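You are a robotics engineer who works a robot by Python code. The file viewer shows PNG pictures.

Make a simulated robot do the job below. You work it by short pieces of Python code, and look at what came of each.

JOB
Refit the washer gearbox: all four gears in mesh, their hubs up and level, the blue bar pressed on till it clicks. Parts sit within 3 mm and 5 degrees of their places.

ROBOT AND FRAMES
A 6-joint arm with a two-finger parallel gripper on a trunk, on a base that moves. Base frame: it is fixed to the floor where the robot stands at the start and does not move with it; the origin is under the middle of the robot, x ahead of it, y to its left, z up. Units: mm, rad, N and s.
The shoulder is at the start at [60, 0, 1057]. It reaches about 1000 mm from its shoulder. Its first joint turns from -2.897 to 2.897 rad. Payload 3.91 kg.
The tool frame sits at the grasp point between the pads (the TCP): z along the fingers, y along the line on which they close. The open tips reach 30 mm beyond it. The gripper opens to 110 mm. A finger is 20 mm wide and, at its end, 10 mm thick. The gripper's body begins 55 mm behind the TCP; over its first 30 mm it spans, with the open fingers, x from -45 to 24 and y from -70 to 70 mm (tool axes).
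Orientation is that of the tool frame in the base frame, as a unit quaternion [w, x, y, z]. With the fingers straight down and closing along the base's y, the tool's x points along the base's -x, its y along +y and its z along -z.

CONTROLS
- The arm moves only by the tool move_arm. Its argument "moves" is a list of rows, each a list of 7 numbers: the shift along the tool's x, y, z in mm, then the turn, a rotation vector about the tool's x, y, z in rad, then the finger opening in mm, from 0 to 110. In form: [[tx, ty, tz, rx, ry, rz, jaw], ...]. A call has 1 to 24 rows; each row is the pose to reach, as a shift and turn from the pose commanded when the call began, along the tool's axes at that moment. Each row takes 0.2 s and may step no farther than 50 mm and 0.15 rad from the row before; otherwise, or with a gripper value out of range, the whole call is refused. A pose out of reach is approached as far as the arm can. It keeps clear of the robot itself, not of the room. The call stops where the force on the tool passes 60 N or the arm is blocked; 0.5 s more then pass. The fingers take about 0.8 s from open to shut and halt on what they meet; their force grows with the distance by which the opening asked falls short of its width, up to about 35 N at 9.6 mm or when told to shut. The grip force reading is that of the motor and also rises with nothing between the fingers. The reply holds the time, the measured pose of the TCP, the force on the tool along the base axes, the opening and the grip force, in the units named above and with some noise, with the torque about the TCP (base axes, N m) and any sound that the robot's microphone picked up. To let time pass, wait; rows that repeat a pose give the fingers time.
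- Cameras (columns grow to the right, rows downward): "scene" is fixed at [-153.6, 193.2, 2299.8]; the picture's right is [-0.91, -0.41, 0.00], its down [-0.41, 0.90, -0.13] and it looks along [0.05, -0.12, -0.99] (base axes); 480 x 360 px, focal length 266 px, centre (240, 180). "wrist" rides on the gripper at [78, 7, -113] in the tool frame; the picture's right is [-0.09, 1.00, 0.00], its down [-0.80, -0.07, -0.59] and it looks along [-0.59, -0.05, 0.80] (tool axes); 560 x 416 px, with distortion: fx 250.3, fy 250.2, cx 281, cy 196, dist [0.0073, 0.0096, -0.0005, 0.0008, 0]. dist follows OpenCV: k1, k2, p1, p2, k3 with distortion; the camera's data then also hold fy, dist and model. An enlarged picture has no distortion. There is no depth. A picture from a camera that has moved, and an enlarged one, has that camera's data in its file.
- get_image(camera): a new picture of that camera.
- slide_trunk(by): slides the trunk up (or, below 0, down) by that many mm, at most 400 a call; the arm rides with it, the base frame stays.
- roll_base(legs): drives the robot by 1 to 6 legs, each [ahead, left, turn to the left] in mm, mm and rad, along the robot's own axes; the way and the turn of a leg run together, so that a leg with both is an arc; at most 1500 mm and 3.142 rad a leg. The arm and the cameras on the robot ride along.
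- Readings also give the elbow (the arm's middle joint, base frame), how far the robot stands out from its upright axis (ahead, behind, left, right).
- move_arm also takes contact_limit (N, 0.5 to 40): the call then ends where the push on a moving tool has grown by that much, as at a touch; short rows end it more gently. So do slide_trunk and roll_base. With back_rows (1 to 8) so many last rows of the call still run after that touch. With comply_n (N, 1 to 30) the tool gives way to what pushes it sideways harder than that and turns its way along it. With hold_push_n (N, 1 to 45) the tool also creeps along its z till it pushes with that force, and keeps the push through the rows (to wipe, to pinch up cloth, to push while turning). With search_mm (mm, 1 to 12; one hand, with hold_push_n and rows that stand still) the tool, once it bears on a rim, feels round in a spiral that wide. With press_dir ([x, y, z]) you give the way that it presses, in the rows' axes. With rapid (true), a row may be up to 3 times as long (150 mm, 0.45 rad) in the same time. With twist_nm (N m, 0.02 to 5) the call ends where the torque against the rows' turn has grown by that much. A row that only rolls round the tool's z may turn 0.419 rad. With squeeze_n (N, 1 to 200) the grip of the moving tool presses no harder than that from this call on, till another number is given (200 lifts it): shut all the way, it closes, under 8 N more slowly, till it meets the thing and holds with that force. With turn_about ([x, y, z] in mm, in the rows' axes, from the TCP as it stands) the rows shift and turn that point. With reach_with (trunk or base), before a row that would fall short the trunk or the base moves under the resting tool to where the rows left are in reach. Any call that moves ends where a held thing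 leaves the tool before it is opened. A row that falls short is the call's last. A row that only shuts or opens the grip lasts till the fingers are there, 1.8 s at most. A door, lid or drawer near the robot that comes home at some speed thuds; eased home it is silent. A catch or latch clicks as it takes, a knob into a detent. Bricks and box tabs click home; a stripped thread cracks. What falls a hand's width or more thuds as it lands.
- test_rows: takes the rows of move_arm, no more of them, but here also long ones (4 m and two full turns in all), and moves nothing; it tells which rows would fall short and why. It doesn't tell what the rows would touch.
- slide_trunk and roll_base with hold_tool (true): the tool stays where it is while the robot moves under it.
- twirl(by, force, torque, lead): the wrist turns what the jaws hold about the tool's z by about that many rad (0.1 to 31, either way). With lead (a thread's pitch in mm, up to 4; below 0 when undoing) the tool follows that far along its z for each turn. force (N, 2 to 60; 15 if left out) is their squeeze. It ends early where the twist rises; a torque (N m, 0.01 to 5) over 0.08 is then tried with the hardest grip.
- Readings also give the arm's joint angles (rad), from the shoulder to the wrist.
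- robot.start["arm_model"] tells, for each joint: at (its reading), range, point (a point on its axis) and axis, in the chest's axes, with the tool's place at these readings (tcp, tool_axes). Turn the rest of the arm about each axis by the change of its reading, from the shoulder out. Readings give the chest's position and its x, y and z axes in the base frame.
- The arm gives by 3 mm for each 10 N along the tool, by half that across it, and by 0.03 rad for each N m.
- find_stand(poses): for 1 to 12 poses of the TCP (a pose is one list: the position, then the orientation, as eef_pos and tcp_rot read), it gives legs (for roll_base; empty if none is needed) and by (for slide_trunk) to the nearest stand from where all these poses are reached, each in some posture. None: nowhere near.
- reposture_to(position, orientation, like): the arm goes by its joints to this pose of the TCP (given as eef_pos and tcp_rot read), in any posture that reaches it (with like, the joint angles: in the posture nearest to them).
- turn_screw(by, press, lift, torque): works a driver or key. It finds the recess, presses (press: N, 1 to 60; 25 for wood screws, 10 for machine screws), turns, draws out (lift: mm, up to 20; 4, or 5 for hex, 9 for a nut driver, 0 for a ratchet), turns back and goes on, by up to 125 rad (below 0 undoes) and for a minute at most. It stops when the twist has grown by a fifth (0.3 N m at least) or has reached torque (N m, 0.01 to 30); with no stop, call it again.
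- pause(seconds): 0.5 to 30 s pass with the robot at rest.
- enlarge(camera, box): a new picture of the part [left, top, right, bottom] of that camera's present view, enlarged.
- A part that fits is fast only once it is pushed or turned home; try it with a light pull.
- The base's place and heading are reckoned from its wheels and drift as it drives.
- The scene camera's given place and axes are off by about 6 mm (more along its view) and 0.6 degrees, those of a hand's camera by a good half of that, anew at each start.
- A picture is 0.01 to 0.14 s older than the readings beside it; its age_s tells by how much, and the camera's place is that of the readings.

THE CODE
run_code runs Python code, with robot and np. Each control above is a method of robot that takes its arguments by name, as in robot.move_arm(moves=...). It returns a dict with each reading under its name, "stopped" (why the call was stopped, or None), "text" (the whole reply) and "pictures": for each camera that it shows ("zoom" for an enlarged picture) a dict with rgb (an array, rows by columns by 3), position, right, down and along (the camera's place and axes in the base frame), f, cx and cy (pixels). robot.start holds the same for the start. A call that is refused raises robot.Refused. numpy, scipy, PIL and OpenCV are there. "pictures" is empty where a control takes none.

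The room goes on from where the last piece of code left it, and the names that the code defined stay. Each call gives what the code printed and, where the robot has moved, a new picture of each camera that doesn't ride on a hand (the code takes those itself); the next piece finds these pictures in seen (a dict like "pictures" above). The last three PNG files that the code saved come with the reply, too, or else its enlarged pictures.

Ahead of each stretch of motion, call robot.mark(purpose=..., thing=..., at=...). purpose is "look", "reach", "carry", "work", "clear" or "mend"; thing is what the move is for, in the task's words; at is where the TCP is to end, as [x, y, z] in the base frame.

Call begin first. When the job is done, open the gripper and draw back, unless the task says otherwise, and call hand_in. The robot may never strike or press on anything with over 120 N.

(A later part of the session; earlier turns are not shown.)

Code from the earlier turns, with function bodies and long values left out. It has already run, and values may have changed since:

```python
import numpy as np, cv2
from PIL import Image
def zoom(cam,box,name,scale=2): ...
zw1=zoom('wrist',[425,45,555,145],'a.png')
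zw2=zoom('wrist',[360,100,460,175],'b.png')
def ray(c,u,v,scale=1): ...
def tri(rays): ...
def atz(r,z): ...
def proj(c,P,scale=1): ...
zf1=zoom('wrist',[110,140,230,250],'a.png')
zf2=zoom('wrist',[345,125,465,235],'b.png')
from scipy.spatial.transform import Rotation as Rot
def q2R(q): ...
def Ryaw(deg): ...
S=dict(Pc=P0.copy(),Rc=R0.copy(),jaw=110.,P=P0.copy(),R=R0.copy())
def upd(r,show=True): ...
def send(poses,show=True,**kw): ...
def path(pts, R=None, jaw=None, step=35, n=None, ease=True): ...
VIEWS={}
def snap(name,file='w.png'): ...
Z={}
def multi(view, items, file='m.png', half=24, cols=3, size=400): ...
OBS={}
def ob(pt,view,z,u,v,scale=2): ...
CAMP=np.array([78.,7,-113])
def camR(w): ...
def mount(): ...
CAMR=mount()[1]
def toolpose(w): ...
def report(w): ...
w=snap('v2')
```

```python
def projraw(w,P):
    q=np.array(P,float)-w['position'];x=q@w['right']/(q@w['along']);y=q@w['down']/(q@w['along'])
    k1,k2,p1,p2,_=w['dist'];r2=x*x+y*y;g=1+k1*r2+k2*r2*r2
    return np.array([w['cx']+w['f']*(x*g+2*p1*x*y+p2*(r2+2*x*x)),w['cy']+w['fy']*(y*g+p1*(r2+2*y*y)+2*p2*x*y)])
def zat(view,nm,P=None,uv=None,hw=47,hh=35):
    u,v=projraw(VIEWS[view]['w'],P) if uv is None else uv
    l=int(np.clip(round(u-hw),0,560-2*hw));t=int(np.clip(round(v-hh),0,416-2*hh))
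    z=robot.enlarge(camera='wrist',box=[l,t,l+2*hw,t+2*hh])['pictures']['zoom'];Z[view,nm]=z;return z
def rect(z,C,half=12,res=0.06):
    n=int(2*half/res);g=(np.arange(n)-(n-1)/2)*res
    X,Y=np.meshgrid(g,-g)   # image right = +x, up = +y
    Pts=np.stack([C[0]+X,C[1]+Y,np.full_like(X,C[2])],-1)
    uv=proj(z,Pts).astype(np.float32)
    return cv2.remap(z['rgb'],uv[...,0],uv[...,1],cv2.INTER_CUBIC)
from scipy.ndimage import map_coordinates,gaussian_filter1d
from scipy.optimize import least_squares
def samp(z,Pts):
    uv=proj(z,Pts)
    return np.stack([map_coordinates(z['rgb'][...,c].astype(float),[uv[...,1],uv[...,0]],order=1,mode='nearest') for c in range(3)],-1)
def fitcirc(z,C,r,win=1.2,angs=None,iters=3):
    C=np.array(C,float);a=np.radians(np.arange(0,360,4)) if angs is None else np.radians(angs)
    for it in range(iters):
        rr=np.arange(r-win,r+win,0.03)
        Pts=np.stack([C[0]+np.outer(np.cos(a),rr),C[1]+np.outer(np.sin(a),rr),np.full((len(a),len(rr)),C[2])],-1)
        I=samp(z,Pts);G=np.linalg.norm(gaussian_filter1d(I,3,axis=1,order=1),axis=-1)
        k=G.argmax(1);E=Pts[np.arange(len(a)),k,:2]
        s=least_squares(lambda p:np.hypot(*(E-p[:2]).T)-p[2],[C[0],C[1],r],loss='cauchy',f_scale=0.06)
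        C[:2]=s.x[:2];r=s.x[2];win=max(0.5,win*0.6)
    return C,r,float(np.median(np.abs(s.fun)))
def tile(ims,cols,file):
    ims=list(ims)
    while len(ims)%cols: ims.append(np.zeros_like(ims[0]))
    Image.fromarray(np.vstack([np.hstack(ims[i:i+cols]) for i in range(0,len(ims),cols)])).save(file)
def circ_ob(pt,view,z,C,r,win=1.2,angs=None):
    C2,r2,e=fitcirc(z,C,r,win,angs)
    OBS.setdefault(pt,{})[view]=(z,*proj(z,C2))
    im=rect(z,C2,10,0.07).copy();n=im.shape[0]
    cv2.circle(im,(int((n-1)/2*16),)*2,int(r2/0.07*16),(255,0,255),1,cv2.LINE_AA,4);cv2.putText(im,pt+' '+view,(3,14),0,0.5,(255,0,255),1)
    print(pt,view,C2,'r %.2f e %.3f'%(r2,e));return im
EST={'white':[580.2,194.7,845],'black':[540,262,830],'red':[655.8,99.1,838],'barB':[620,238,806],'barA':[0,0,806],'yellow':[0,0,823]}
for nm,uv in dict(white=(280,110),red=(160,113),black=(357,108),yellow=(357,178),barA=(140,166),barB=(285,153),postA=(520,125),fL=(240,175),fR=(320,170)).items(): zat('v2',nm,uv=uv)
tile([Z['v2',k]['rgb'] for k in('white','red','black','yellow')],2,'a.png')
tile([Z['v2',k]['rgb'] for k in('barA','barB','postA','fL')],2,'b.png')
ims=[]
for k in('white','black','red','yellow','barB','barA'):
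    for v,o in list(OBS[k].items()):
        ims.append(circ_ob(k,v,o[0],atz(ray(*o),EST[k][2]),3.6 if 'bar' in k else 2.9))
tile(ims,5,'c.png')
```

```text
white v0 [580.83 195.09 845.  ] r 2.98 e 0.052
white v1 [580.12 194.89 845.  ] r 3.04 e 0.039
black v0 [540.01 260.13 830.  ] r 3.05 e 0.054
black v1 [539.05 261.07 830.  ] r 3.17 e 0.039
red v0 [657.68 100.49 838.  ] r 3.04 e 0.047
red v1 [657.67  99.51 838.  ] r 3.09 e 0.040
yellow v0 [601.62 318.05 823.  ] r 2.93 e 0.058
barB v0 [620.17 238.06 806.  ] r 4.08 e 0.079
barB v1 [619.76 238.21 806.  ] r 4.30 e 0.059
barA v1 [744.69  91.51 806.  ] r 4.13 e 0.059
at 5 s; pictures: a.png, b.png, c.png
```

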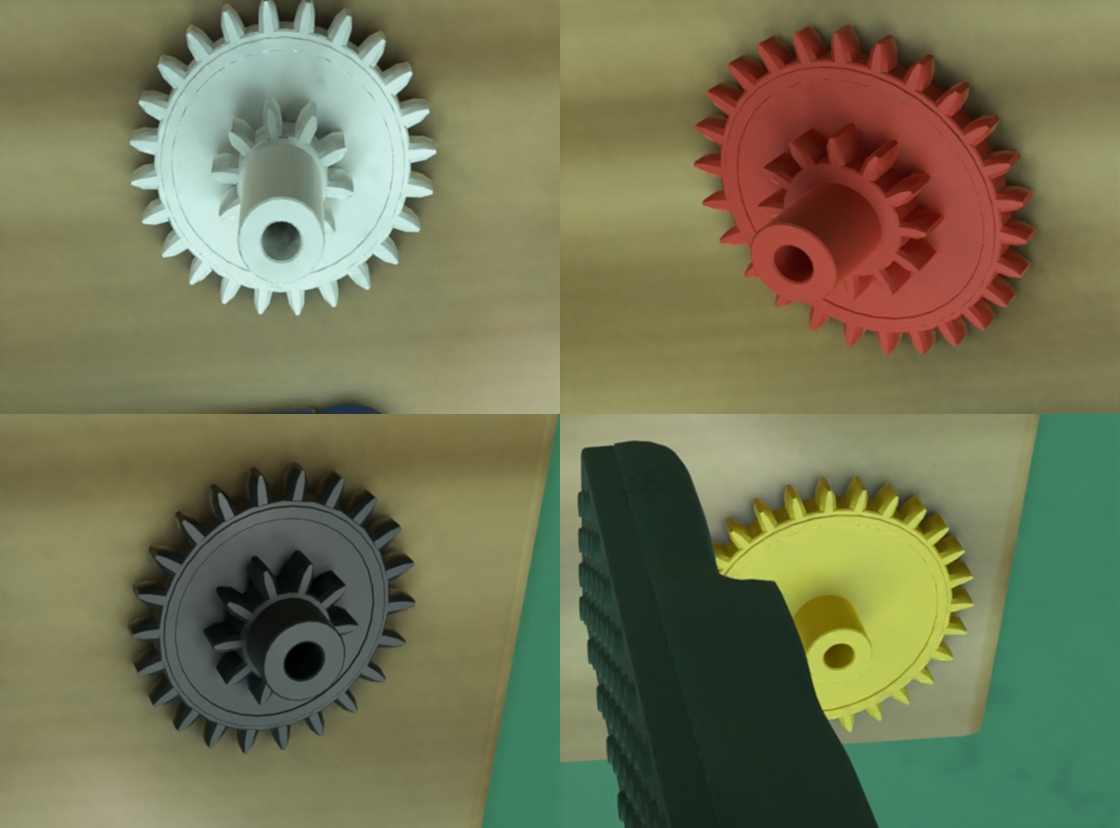

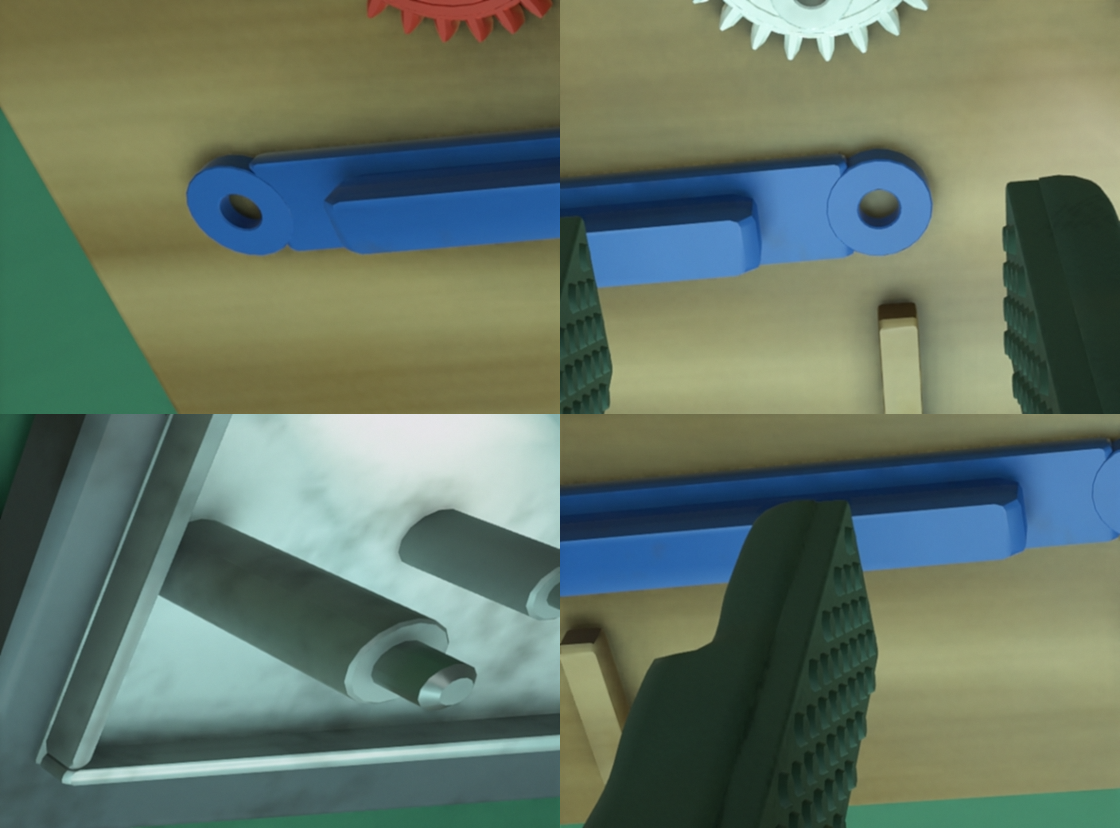

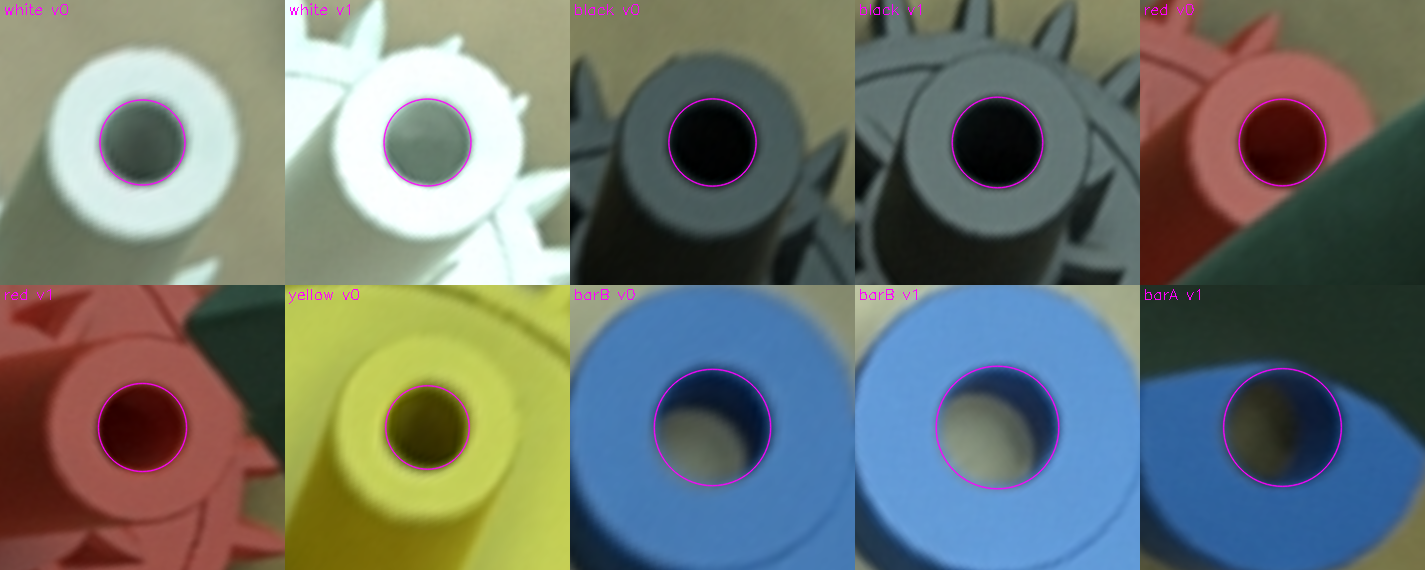

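```python
ims=[]
for k,(u,v) in dict(white=(281,241),red=(233,263),black=(304,247),yellow=(278,242),barA=(241,210),barB=(319,208)).items():
    z=Z['v2',k];ims.append(circ_ob(k,'v2',z,atz(ray(z,u,v),EST[k][2]),4.1 if 'bar' in k else 3.0,0.8))
ob('postA','v2',Z['v2','postA'],456,691-414,1)
tile(ims,3,'c.png')
for k,o in OBS.items():
    if len(o)>1: print(k,*tri([ray(*x) for x in o.values()]))
def nrm(o): z,u,v=o;return np.array([(u-z['cx'])/z['f'],(v-z['cy'])/z['f']])
# finger tip corners: (zoom,u,v,side,xside,width)
def h(a):return (a+0.5)/2-0.5
FING=[((zf1,h(696),h(141)),-1,1,110),((zf1,h(764),h(336)),-1,-1,110),((zf2,h(291),h(147)),1,1,110),((zf2,h(266),h(352)),1,-1,110),
((Z['v1','a'],h(533),h(416)),1,1,60),((Z['v1','b'],h(588),h(446)),-1,1,60),((Z['v2','barB'],1007-560,181),1,1,44),((Z['v2','fL'],848-560,501-414),-1,1,44)]
def bundle(sp=0.4,sr=0.06,usef=True,verbose=True,views=None,extra=None):
    vs=[v for v in VIEWS if (views is None or v in views)]
    pts=[k for k,o in OBS.items() if sum(v in vs for v in o)>1]
    X0=np.array([tri([ray(*x) for v,x in OBS[k].items() if v in vs])[0] for k in pts])
    TP={v:toolpose(VIEWS[v]['w']) for v in vs}
    def unpack(x):
        return x[:3],x[3:6],x[6:9],x[9:9+6*len(vs)].reshape(-1,6),x[9+6*len(vs):].reshape(-1,3)
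    def f(x):
        dp,dr,fg,dv,X=unpack(x);Rm=CAMR@Rot.from_rotvec(np.radians(dr)).as_matrix();pm=CAMP+dp
        res=[dp/3.5,dr/0.35,fg/[1.5,1.0,1.0],(dv[:,:3]/sp).ravel(),(dv[:,3:]/sr).ravel()]
        for i,v in enumerate(vs):
            P,R=TP[v];P=P+dv[i,:3];R=Rot.from_rotvec(np.radians(dv[i,3:])).as_matrix()@R
            for j,k in enumerate(pts):
                if v in OBS[k]:
                    q=Rm.T@(R.T@(X[j]-P)-pm);res.append((q[:2]/q[2]-nrm(OBS[k][v]))/0.0005)
        if usef:
            for o,s,xs,wd in FING:
                q=Rm.T@(np.array([xs*(10+fg[1]),s*(wd/2+fg[0]),30+fg[2]])-pm);res.append((q[:2]/q[2]-nrm(o))/0.002)
        if extra: res.append(np.array(extra(dict(zip(pts,X)),pm,Rm)).ravel())
        return np.concatenate(res)
    s=least_squares(f,np.r_[np.zeros(9+6*len(vs)),X0.ravel()],loss='soft_l1',f_scale=2)
    sd=np.sqrt(np.diag(np.linalg.inv(s.jac.T@s.jac)))
    dp,dr,fg,dv,X=unpack(s.x);sdp,sdr,sfg,_,sX=unpack(sd)
    if verbose:
        print('cost',2*s.cost,'dof',len(s.fun)-len(s.x));print('dp',dp,sdp,'dr',dr,sdr,'fg',fg,sfg)
        for v,d in zip(vs,dv):print(' ',v,d)
        for k,x,e in zip(pts,X,sX):print(' ',k,x,e)
    return dict(pm=CAMP+dp,Rm=CAMR@Rot.from_rotvec(np.radians(dr)).as_matrix(),X=dict(zip(pts,X)),dv=dict(zip(vs,dv)))
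B=bundle(usef=False);B=bundle();B=bundle(0.1,0.02)
```

```text
white v2 [579.16 190.93 845.  ] r 3.08 e 0.011
red v2 [657.69  94.64 838.  ] r 3.07 e 0.015
black v2 [537.57 257.98 830.  ] r 3.32 e 0.020
yellow v2 [600.38 317.43 823.  ] r 3.03 e 0.020
barA v2 [745.77  86.23 806.  ] r 4.13 e 0.042
barB v2 [619.21 234.75 806.  ] r 4.37 e 0.018
white [577.41 190.38 852.88] [0.81, 1.53, 0.98]
black [537.71 256.11 836.05] [1.03, 1.48, 1.01]
yellow [599.94 315.44 825.87] [0.53, 0.53]
red [652.97  97.38 846.26] [0.69, 1.47, 0.89]
barB [616.89 233.58 812.89] [0.58, 1.43, 1.0]
barA [731.16  90.43 823.62] [0.47, 0.47]
postA [462.89 370.63 879.  ] [0.91, 0.91]
cost 6.045848310428758 dof 15
dp [ 2.24  0.92 -0.07] [1.96 2.19 3.5 ] dr [ 0.36 -0.13  0.19] [0.2  0.18 0.25] fg [-0.  0. -0.] [1.5 1.  1. ]
  v0 [ 0.    0.05  0.09  0.01 -0.01  0.02]
  v1 [ 0.07 -0.36 -0.29 -0.04 -0.01 -0.  ]
  v2 [-0.07  0.31  0.18  0.02  0.02 -0.02]
  white [572.4  187.37 856.63] [2.18 2.05 3.76]
  black [533.27 251.65 841.17] [2.13 2.04 3.86]
  yellow [593.62 308.41 833.41] [2.46 2.77 4.26]
  red [647.07  95.44 848.81] [2.37 2.3  3.75]
  barB [610.5  228.77 818.84] [2.34 2.25 3.85]
  barA [730.04  87.16 818.75] [2.69 2.63 3.95]
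  postA [460.68 366.58 880.62] [2.29 2.21 3.82]
cost 13.221496553039318 dof 31
dp [-0.59  1.38  2.4 ] [0.73 0.4  1.37] dr [0.42 0.07 0.04] [0.17 0.13 0.11] fg [ 0.47 -0.35 -0.19] [0.33 0.16 0.98]
  v0 [-0.08  0.16  0.12  0.02  0.    0.04]
  v1 [ 0.26 -0.63 -0.17 -0.05 -0.03 -0.02]
  v2 [-0.18  0.38  0.05  0.02  0.02 -0.02]
  white [573.84 190.06 853.3 ] [0.79 0.7  1.88]
  black [534.28 254.32 838.  ] [0.75 1.   2.12]
  yellow [594.36 311.18 830.6 ] [1.22 1.92 2.8 ]
  red [649.08  98.2  845.33] [0.95 0.67 1.77]
  barB [611.73 231.69 815.58] [1.01 0.95 2.07]
  barA [732.24  90.28 815.1 ] [1.47 0.86 2.12]
  postA [461.13 368.94 877.94] [0.73 1.55 2.03]
cost 40.2384362912558 dof 31
dp [ 0.1   2.09 -0.04] [0.65 0.29 1.34] dr [ 0.64 -0.16  0.18] [0.1  0.08 0.07] fg [ 1.17 -0.2  -0.06] [0.34 0.16 0.97]
  v0 [-0.02  0.05  0.04  0.02  0.    0.01]
  v1 [ 0.15 -0.21 -0.01 -0.03 -0.03 -0.01]
  v2 [-0.12  0.1  -0.02  0.01  0.01 -0.01]
  white [572.6  188.84 855.36] [0.59 0.45 1.73]
  black [533.27 253.09 840.15] [0.51 0.68 1.9 ]
  yellow [593.57 309.65 832.33] [0.9  1.47 2.51]
  red [647.27  96.67 847.79] [0.71 0.45 1.61]
  barB [610.51 230.13 817.55] [0.72 0.64 1.9 ]
  barA [729.81  88.41 818.03] [1.01 0.59 1.76]
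  postA [460.6  368.73 879.16] [0.49 0.97 1.57]
at 5 s; pictures: c.png
```

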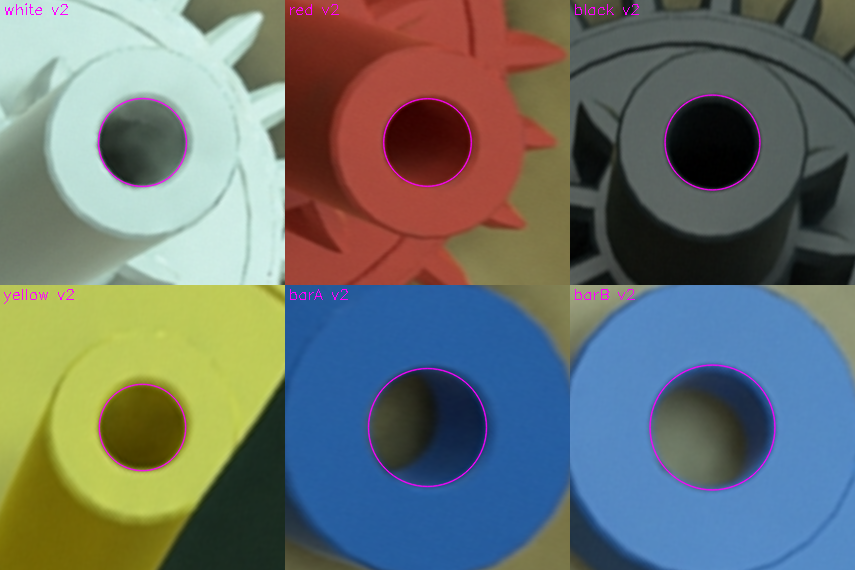

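```python
def cur():
    w=robot.get_image(camera='wrist')['pictures']['wrist'];return toolpose(w)
def rebase():
    # take the pose reached as the origin for the next relative rows
    S['Pc'],S['Rc']=cur()
rebase()
r=send(path([[573.5,189.7,930],[573.5,189.7,895]],Ryaw(40),32,step=25))
w=snap('v3');report(w)
zat('v3','white',[573.5,189.7,835],hw=66,hh=49)
for k in('red','black','barA','barB'):zat('v3',k,B['X'][k])
tile([Z['v3',k]['rgb'] for k in('white','red','black','barA')],2,'a.png')
```

```text
{'stopped': None, 'clock': 6.5, 'eef_pos': [573.3, 190.6, 894.7], 'tcp_rot': [-0.002, -0.346, 0.938, 0.001], 'ft_force': [0.2, -0.2, 0.7], 'moment': [0.0, 0.02, 0.02], 'gripper_width': 30.9, 'finger_force': 0.0, "joints allow a turn about the tool's z of": [3.142, -2.793]}
 cmd [573.5 189.7 895. ] err [-0.2  0.9 -0.3] rot err deg [0.03 0.25 0.5 ]
tool(cam) [572.6  190.71 893.83] minus cmd [-0.9   1.01 -1.17] rot err [-0.02  0.23  0.25]
at 7 s; pictures: scene, w.png, a.png
```

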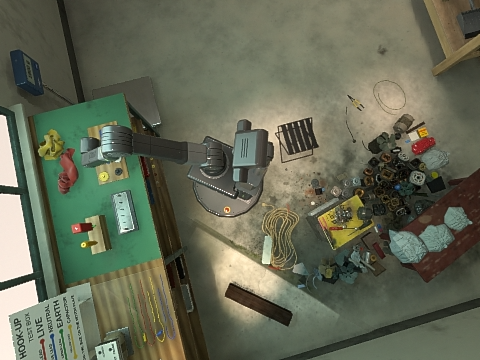

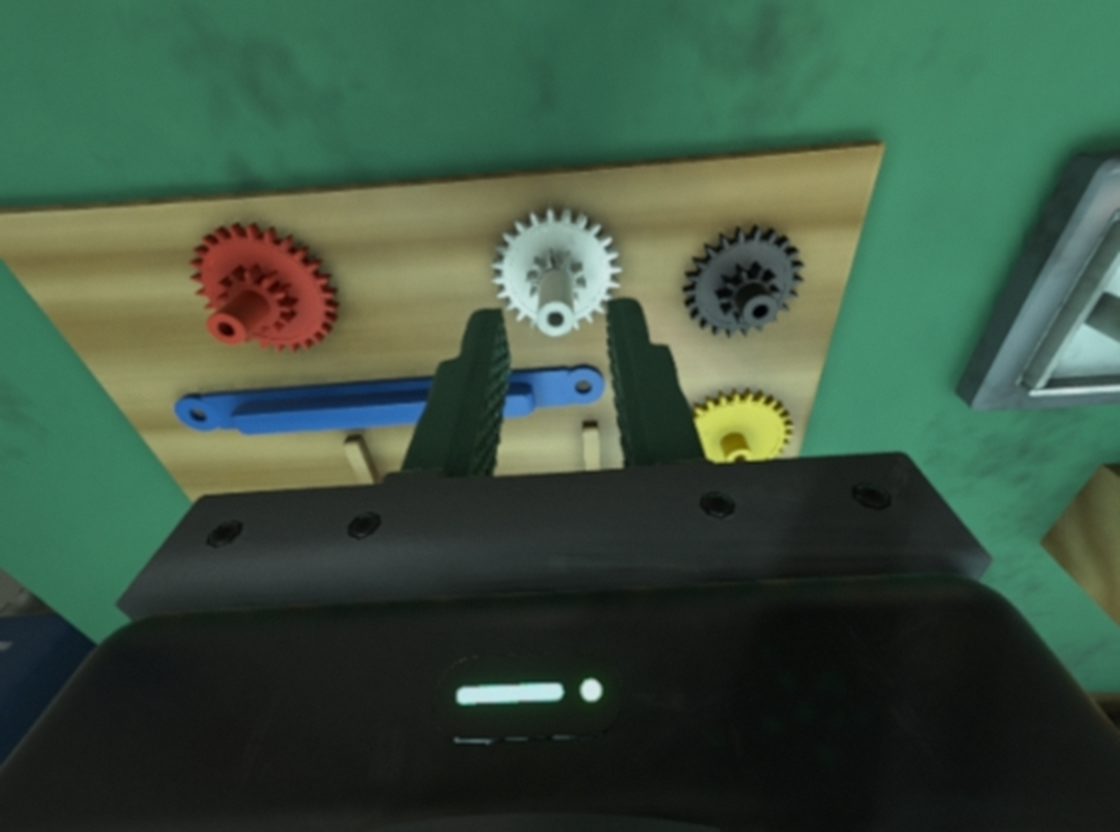

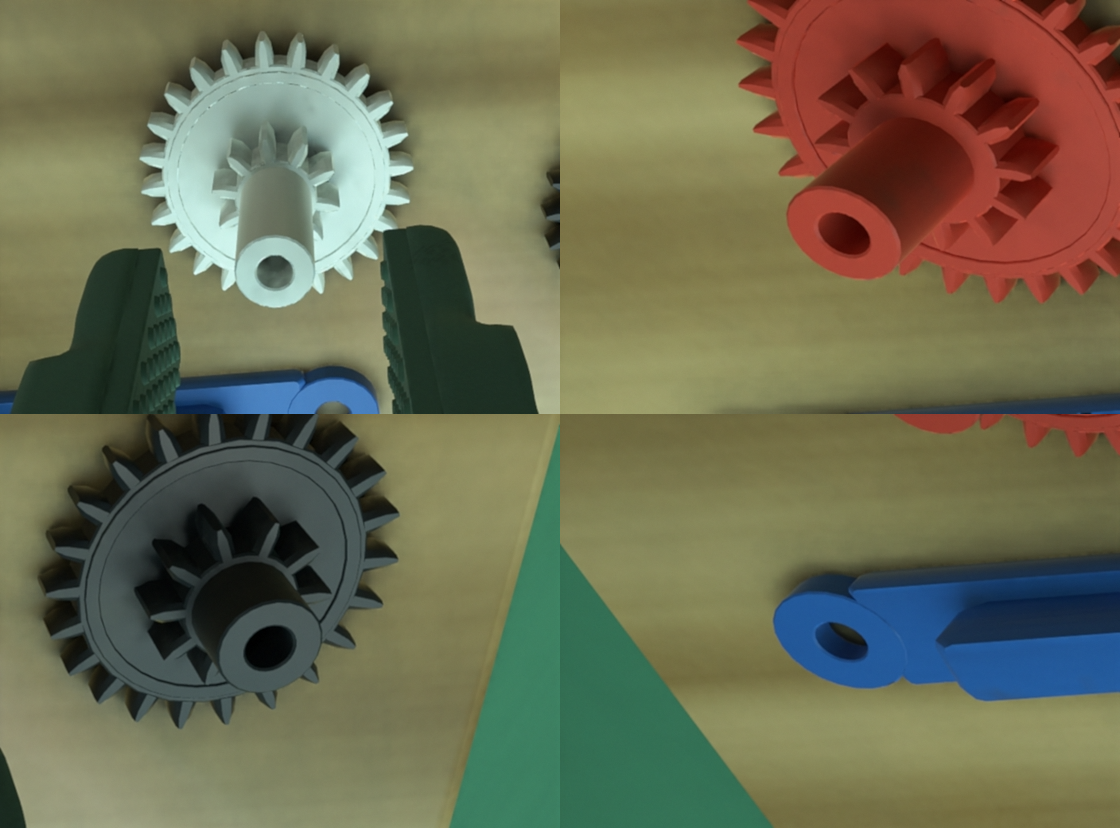

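```python
def cc(z,view=None):
    P,R=toolpose(z)
    if view is not None and view in B['dv']:
        d=B['dv'][view];P=P+d[:3];R=Rot.from_rotvec(np.radians(d[3:])).as_matrix()@R
    M=R@B['Rm'];o=dict(z);o.update(position=P+R@B['pm'],right=M[:,0],down=M[:,1],along=M[:,2]);return o
def auto_ob(pt,view,z,C,r,win=0.8,angs=None,uv=None):
    c=cc(z,view)
    if uv is not None: C=atz(ray(c,*uv),C[2])
    im=circ_ob(pt,view,c,C,r,win,angs);o=OBS[pt][view];OBS[pt][view]=(z,o[1],o[2]);return im
ims=[]
for k,uv in dict(white=(274,272),red=(283,234),black=(269,233),barA=(281,227),barB=None).items():
    ims.append(auto_ob(k,'v3',Z['v3',k],B['X'][k],4.0 if 'bar' in k else 3.0,0.8 if uv else 1.5,uv=uv))
FING+= [((Z['v3','white'],161,249),-1,1,32),((Z['v3','white'],384,231),1,1,32)]
B=bundle(0.3,0.05)
print(mount())
# geometry of the gears: fit the engraved ring and tooth tips with the axis vertical under the hub
def ringz(z,C,r0,z0,angs):
    best=[]
    a=np.radians(angs)
    for zz in np.arange(z0-5,z0+5,0.1):
        for r in np.arange(r0-2,r0+2,0.05):
            def s(rr): return samp1(z,np.stack([C[0]+rr*np.cos(a),C[1]+rr*np.sin(a),0*a+zz],-1))
            best.append((np.mean(np.clip(s(r)-(s(r-.35)+s(r+.35))/2,-20,20)),zz,r))
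    return min(best)
def samp1(z,Pts):
    if 'g' not in z: z['g']=z['rgb'].astype(float).mean(-1)
    uv=proj(z,Pts);return map_coordinates(z['g'],[uv[...,1],uv[...,0]],order=1,mode='nearest')
ims=[]
for k,v,r0 in(('white','v3',21.3),('red','v2',23.3),('black','v2',19.3),('black','v3',19.3),('yellow','v2',25.3)):
    c=cc(Z[v,k],v);b=ringz(c,B['X'][k],r0,819,np.arange(0,360,3));print(k,v,b)
    ims.append(rect(c,[*B['X'][k][:2],b[1]],33,0.14))
tile(ims,3,'a.png')
```

```text
white v3 [572.77 190.26 855.36] r 2.90 e 0.021
red v3 [646.85  98.26 847.79] r 2.89 e 0.019
black v3 [533.74 254.41 840.15] r 3.17 e 0.022
barA v3 [728.83  89.82 818.03] r 3.86 e 0.040
barB v3 [610.7  231.37 817.55] r 4.18 e 0.026
cost 27.571627945238703 dof 45
dp [-0.67  1.18  2.74] [0.55 0.29 1.24] dr [0.4  0.13 0.03] [0.12 0.1  0.09] fg [ 0.34 -0.39 -0.22] [0.23 0.15 0.98]
  v0 [-0.1   0.1   0.09  0.03  0.01  0.02]
  v1 [ 0.28 -0.39 -0.09 -0.04 -0.02 -0.04]
  v2 [-0.04  0.97 -0.13  0.04  0.02 -0.04]
  v3 [-0.11 -0.32  0.13 -0.03 -0.02  0.08]
  white [574.29 190.97 852.18] [0.53 0.49 1.48]
  black [534.64 255.41 836.89] [0.48 0.73 1.62]
  yellow [594.93 312.63 829.28] [0.82 1.47 2.18]
  red [649.79  98.85 843.96] [0.64 0.49 1.42]
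  barB [612.29 232.75 814.37] [0.65 0.66 1.58]
  barA [733.26  90.88 813.54] [0.94 0.65 1.58]
  postA [461.2  370.35 877.06] [0.57 1.32 1.71]
(array([  78.44,    7.18, -112.49]), array([[-0.09, -0.8 , -0.59],
       [ 1.  , -0.07, -0.05],
       [ 0.  , -0.59,  0.81]]), array([1.32, 0.94, 0.46]))
white v3 (np.float64(-10.629312245531434), np.float64(815.4000000000003), np.float64(20.450000000000017))
red v2 (np.float64(-6.661690682755931), np.float64(815.7000000000004), np.float64(22.500000000000018))
black v2 (np.float64(-13.600260474550074), np.float64(815.9000000000004), np.float64(18.400000000000016))
black v3 (np.float64(-13.727165379897762), np.float64(816.1000000000005), np.float64(18.400000000000016))
yellow v2 (np.float64(-7.539526088362536), np.float64(816.8000000000006), np.float64(24.300000000000015))
at 7 s; pictures: a.png
```

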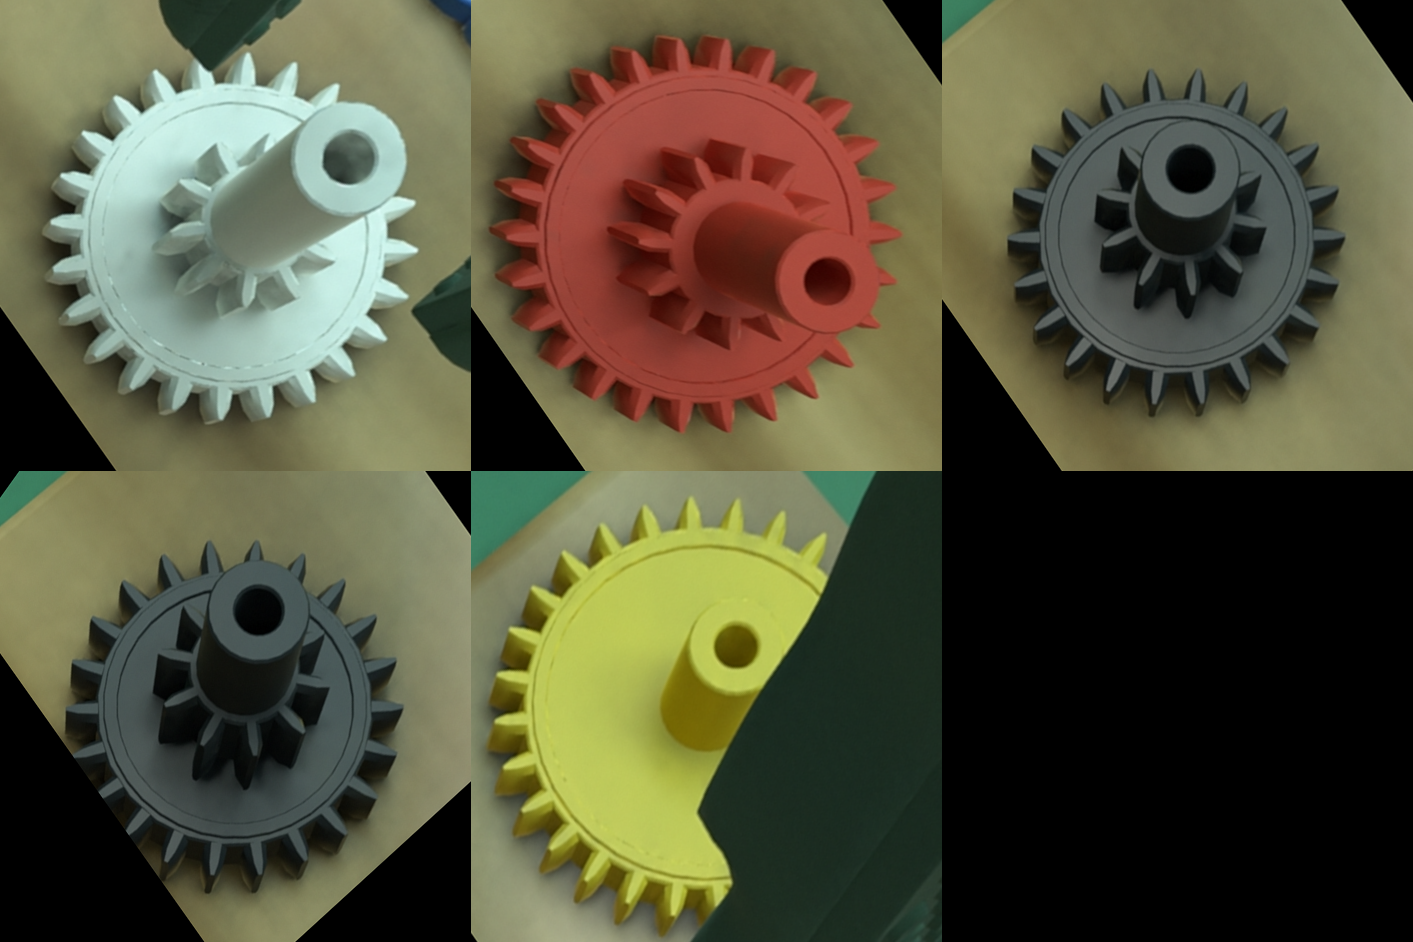

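```python
def vpose(v):
    P,R=toolpose(VIEWS[v]['w'])
    if v in B['dv']:
        d=B['dv'][v];P=P+d[:3];R=Rot.from_rotvec(np.radians(d[3:])).as_matrix()@R
    return P,R
S['Pc']=vpose('v3')[0]
robot.mark(purpose='reach',thing='white gear',at=[574.3,191,866])
ps=path([[574.3,191,880],[574.3,191,866]],None,24,step=14)
r=send(ps+[(ps[-1][0],ps[-1][1],0)])
w=snap('v4');report(w)
zat('v4','white',[574.3,191,840],hw=66,hh=49)
for k in('red','black','barA'):zat('v4',k,B['X'][k])
tile([Z['v4',k]['rgb'] for k in('white','red','black','barA')],2,'a.png')
```

```text
{'stopped': None, 'clock': 8.2, 'eef_pos': [576.1, 193.3, 865.6], 'tcp_rot': [-0.004, -0.345, 0.939, -0.001], 'ft_force': [-0.6, 0.8, 0.6], 'moment': [0.0, -0.02, 0.04], 'gripper_width': 11.4, 'finger_force': 35.3, "joints allow a turn about the tool's z of": [3.142, -2.793]}
 cmd [574.3 191.  866. ] err [ 1.8  2.3 -0.4] rot err deg [-0.26  0.39  0.35]
tool(cam) [574.86 191.41 866.15] minus cmd [0.56 0.41 0.15] rot err [-0.19  0.36  0.37]
at 8 s; pictures: scene, w.png, a.png
```

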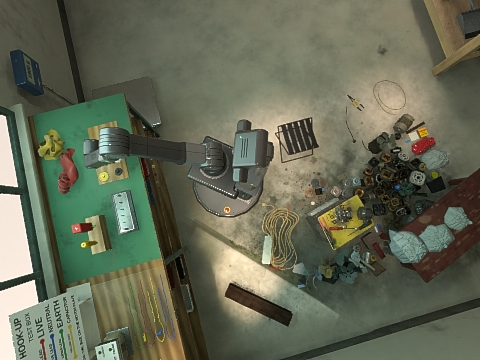

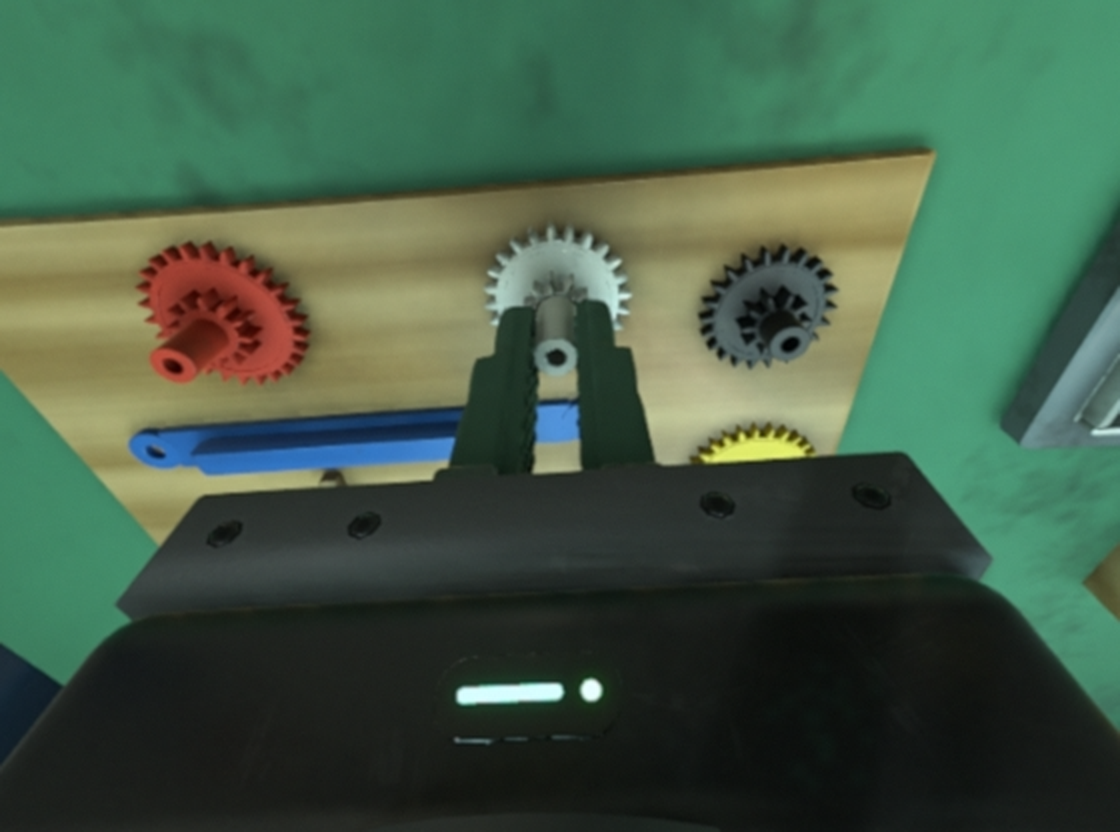

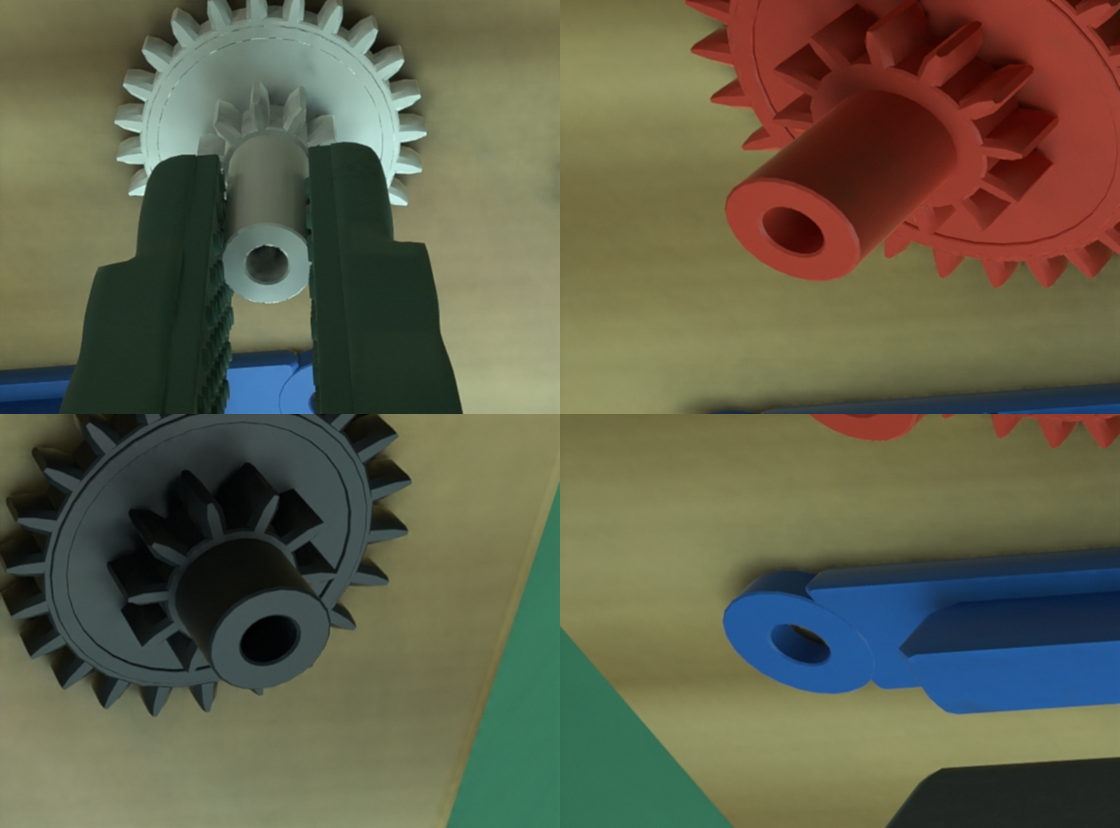

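```python
for k,uv in dict(red=(233,231),black=(270,226),barA=(240,230)).items():
    auto_ob(k,'v4',Z['v4',k],B['X'][k],4.0 if 'bar' in k else 3.0,0.8,uv=uv)
B=bundle(0.4,0.06)
Pw,Rw=vpose('v4');c=cc(Z['v4','white'],'v4')
C,rr,e=fitcirc(c,atz(ray(c,267,264),B['X']['white'][2]),3.0,0.8);print(C,rr,e,'in tool',Rw.T@(C-Pw),proj(c,C))
w1,w2=cc(VIEWS['v1']['w'],'v1'),cc(VIEWS['v2']['w'],'v2')
a,_=tri([ray(w1,930,388,2),ray(w2,1025,381,2)]);b,_=tri([ray(w1,975,435,2),ray(w2,1092,430,2)]);print(a,b)
t=atz(ray(w1,1025,463,2),b[2]);print('driver tip',t,'off row',(t-B['X']['postA'])@np.array([.766,.643,0]),(a-B['X']['postA'])@np.array([.766,.643,0]))
for k in('p4','p3','p2'):
    o=OBS[k]['v1'];oo,d=ray(cc(o[0],'v1'),o[1],o[2]);n=np.array([.767,.641,0]);print(k,oo+d*((B['X']['postA']-oo)@n)/(d@n))
```

```text
red v4 [650.78  98.17 843.96] r 2.93 e 0.019
black v4 [535.14 255.22 836.89] r 3.22 e 0.018
barA v4 [734.69  90.12 813.54] r 3.87 e 0.051
cost 23.344995754365165 dof 51
dp [-0.6   1.27  2.84] [0.55 0.31 1.24] dr [0.36 0.1  0.02] [0.12 0.1  0.1 ] fg [ 0.33 -0.39 -0.21] [0.23 0.15 0.98]
  v0 [-0.12  0.17  0.12  0.04  0.01  0.02]
  v1 [ 0.34 -0.55 -0.17 -0.04 -0.02 -0.04]
  v2 [ 0.04  0.75 -0.03  0.03  0.01 -0.05]
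  v3 [ 0.01 -0.57  0.32 -0.04 -0.04  0.08]
  v4 [-0.24  0.21 -0.24  0.02  0.02  0.  ]
  white [574.41 190.7  852.42] [0.53 0.46 1.47]
  black [534.83 255.13 837.04] [0.48 0.69 1.56]
  yellow [595.1  312.27 829.52] [0.82 1.43 2.13]
  red [649.8   98.65 844.39] [0.63 0.45 1.41]
  barB [612.42 232.44 814.69] [0.64 0.62 1.56]
  barA [732.95  90.73 814.38] [0.88 0.61 1.53]
  postA [461.45 369.97 877.13] [0.61 1.4  1.78]
[574.26 191.09 852.42] 2.927507970028495 0.018762644155785546 in tool [ 0.52 -0.2  13.5 ] [266.57 263.75]
[497.02 522.99 785.44] [498.41 558.25 820.64]
driver tip [495.09 640.07 820.64] off row 199.4425904808016 125.63861377672458
p4 [436.28 400.09 864.5 ]
p3 [411.62 429.59 864.08]
p2 [389.85 455.64 864.64]
at 8 s; pictures: none, as the robot has not moved
```

```python
robot.mark(purpose='carry',thing='white gear',at=[366.7,483,880])
S['Pc'],S['Rc']=vpose('v4')
r=send(path([[574.5,191.5,950],[530,260,985],[425,412,970]],Ryaw(40),0,step=38))
w=snap('v5');report(w)
D=np.array([-.643,.766,0])
E5=dict(postA=B['X']['postA'],p4=[436.3,400.1,864],p3=[411.6,429.6,864],p2=[389.9,455.6,864],p1=[366.7,483,864],postB=B['X']['postA']+186.2*D)
for k,P in E5.items():zat('v5',k,np.array(P)-[0,0,15])
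tile([Z['v5',k]['rgb'] for k in E5],3,'a.png')
```

```text
{'stopped': None, 'clock': 11.0, 'eef_pos': [428.3, 412.9, 971.4], 'tcp_rot': [0.001, -0.34, 0.941, 0.002], 'ft_force': [0.8, -0.2, 0.1], 'moment': [0.03, -0.03, 0.01], 'gripper_width': 11.4, 'finger_force': 34.8, "joints allow a turn about the tool's z of": [2.618, -3.142]}
 cmd [425. 412. 970.] err [3.3 0.9 1.4] rot err deg [ 0.25 -0.03 -0.27]
tool(cam) [427.15 412.7  971.28] minus cmd [2.15 0.7  1.28] rot err [ 0.31 -0.03 -0.17]
at 11 s; pictures: scene, w.png, a.png
```

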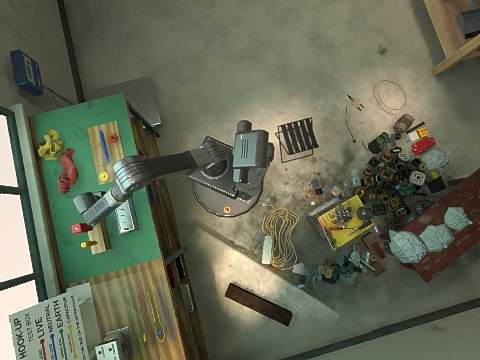

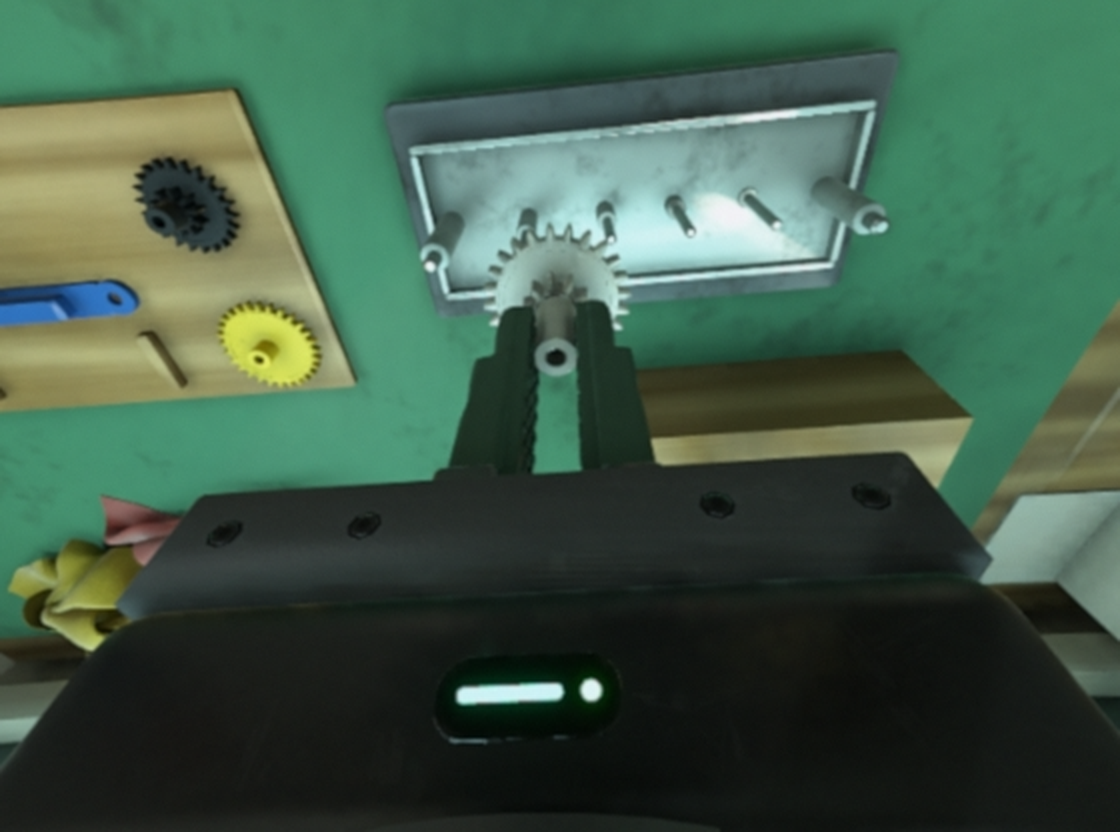

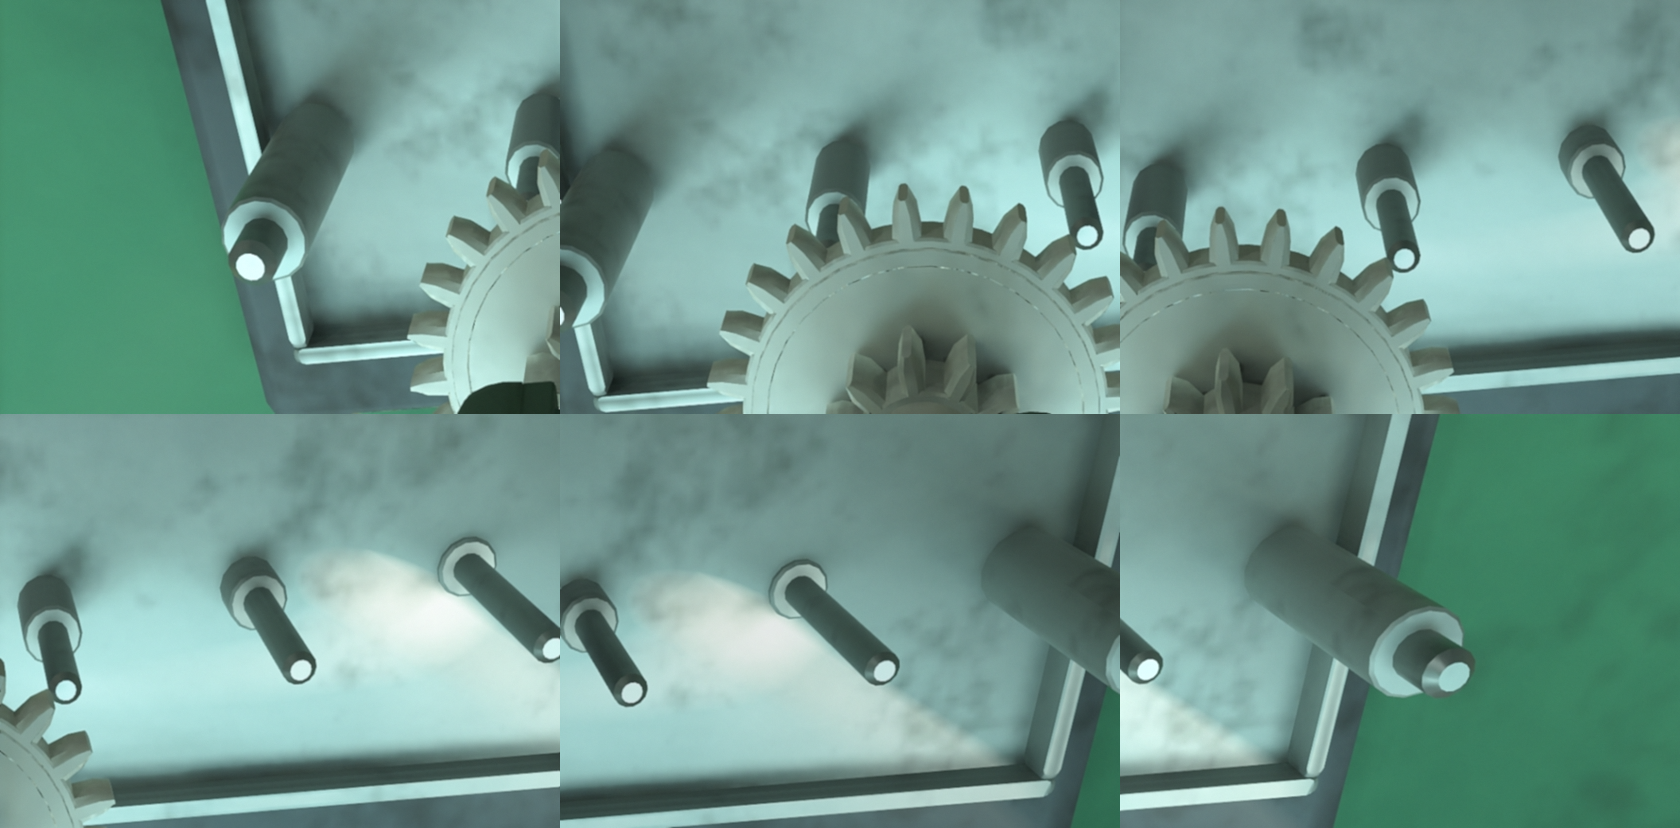

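```python
RAD=dict(white=2.95,red=2.95,black=3.15,yellow=2.95,barA=4.0,barB=4.0,postA=2.1,postB=2.1,p1=1.6,p2=1.6,p3=1.6,p4=1.6)
ims=[]
for k,uv in dict(postA=(250,266),p3=(283,258),p2=(301,256),p1=(323,256),postB=(333,263)).items():
    ims.append(auto_ob(k,'v5',Z['v5',k],E5[k],RAD[k],0.6,uv=uv))
for k in('black','yellow','barB'):
    zat('v5',k,B['X'][k]-[0,0,10]);ims.append(auto_ob(k,'v5',Z['v5',k],B['X'][k],RAD[k],2.0))
for v,k in(('v1','postA'),('v2','postA'),('v1','p4'),('v1','p3'),('v1','p2')):
    o=OBS[k][v];ims.append(auto_ob(k,v,o[0],E5[k],RAD[k],0.5,uv=o[1:]))
    if k!='postA':OBS[k][v]=o
tile(ims,5,'a.png')
B=bundle(0.5,0.06)
```

```text
postA v5 [461.92 370.85 877.13] r 2.03 e 0.011
p3 v5 [411.83 431.04 864.  ] r 1.53 e 0.011
p2 v5 [389.69 457.66 864.  ] r 1.53 e 0.013
p1 v5 [366.23 485.85 864.  ] r 1.53 e 0.011
postB v5 [342.54 514.46 877.13] r 2.01 e 0.012
black v5 [535.33 255.61 837.04] r 2.91 e 0.028
yellow v5 [595.28 313.96 829.52] r 2.90 e 0.025
barB v5 [613.24 232.69 814.69] r 3.92 e 0.030
postA v1 [461.45 370.13 877.13] r 2.06 e 0.048
postA v2 [461.47 370.   877.13] r 2.00 e 0.020
p4 v1 [436.16 400.48 864.  ] r 1.50 e 0.086
p3 v1 [411.63 430.08 864.  ] r 1.50 e 0.081
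p2 v1 [389.59 456.56 864.  ] r 1.49 e 0.058
cost 22.864117476612588 dof 61
dp [-0.65  1.19  2.9 ] [0.55 0.29 1.24] dr [0.36 0.12 0.07] [0.12 0.09 0.08] fg [ 0.31 -0.39 -0.23] [0.23 0.15 0.98]
  v0 [-0.24  0.17  0.09  0.01  0.02  0.02]
  v1 [ 0.45 -0.64 -0.06 -0.02 -0.02 -0.04]
  v2 [ 0.13  0.83  0.1   0.04  0.01 -0.07]
  v3 [ 0.05 -0.46  0.37 -0.04 -0.04  0.08]
  v4 [-0.21  0.33 -0.24  0.01  0.02  0.  ]
  v5 [-0.14 -0.16 -0.25 -0.    0.01 -0.  ]
  white [574.6  190.92 852.16] [0.54 0.45 1.44]
  black [535.01 255.54 836.69] [0.49 0.49 1.37]
  yellow [595.82 313.57 828.13] [0.57 0.57 1.39]
  red [649.91  98.73 844.16] [0.64 0.46 1.42]
  barB [612.64 232.69 814.45] [0.59 0.54 1.42]
  barA [733.07  90.78 814.11] [0.88 0.58 1.54]
  postA [461.62 370.72 877.  ] [0.5  0.52 1.35]
  p3 [411.7  430.99 863.47] [0.54 0.66 1.48]
  p2 [389.62 457.72 863.46] [0.56 0.78 1.55]
at 11 s; pictures: a.png
```

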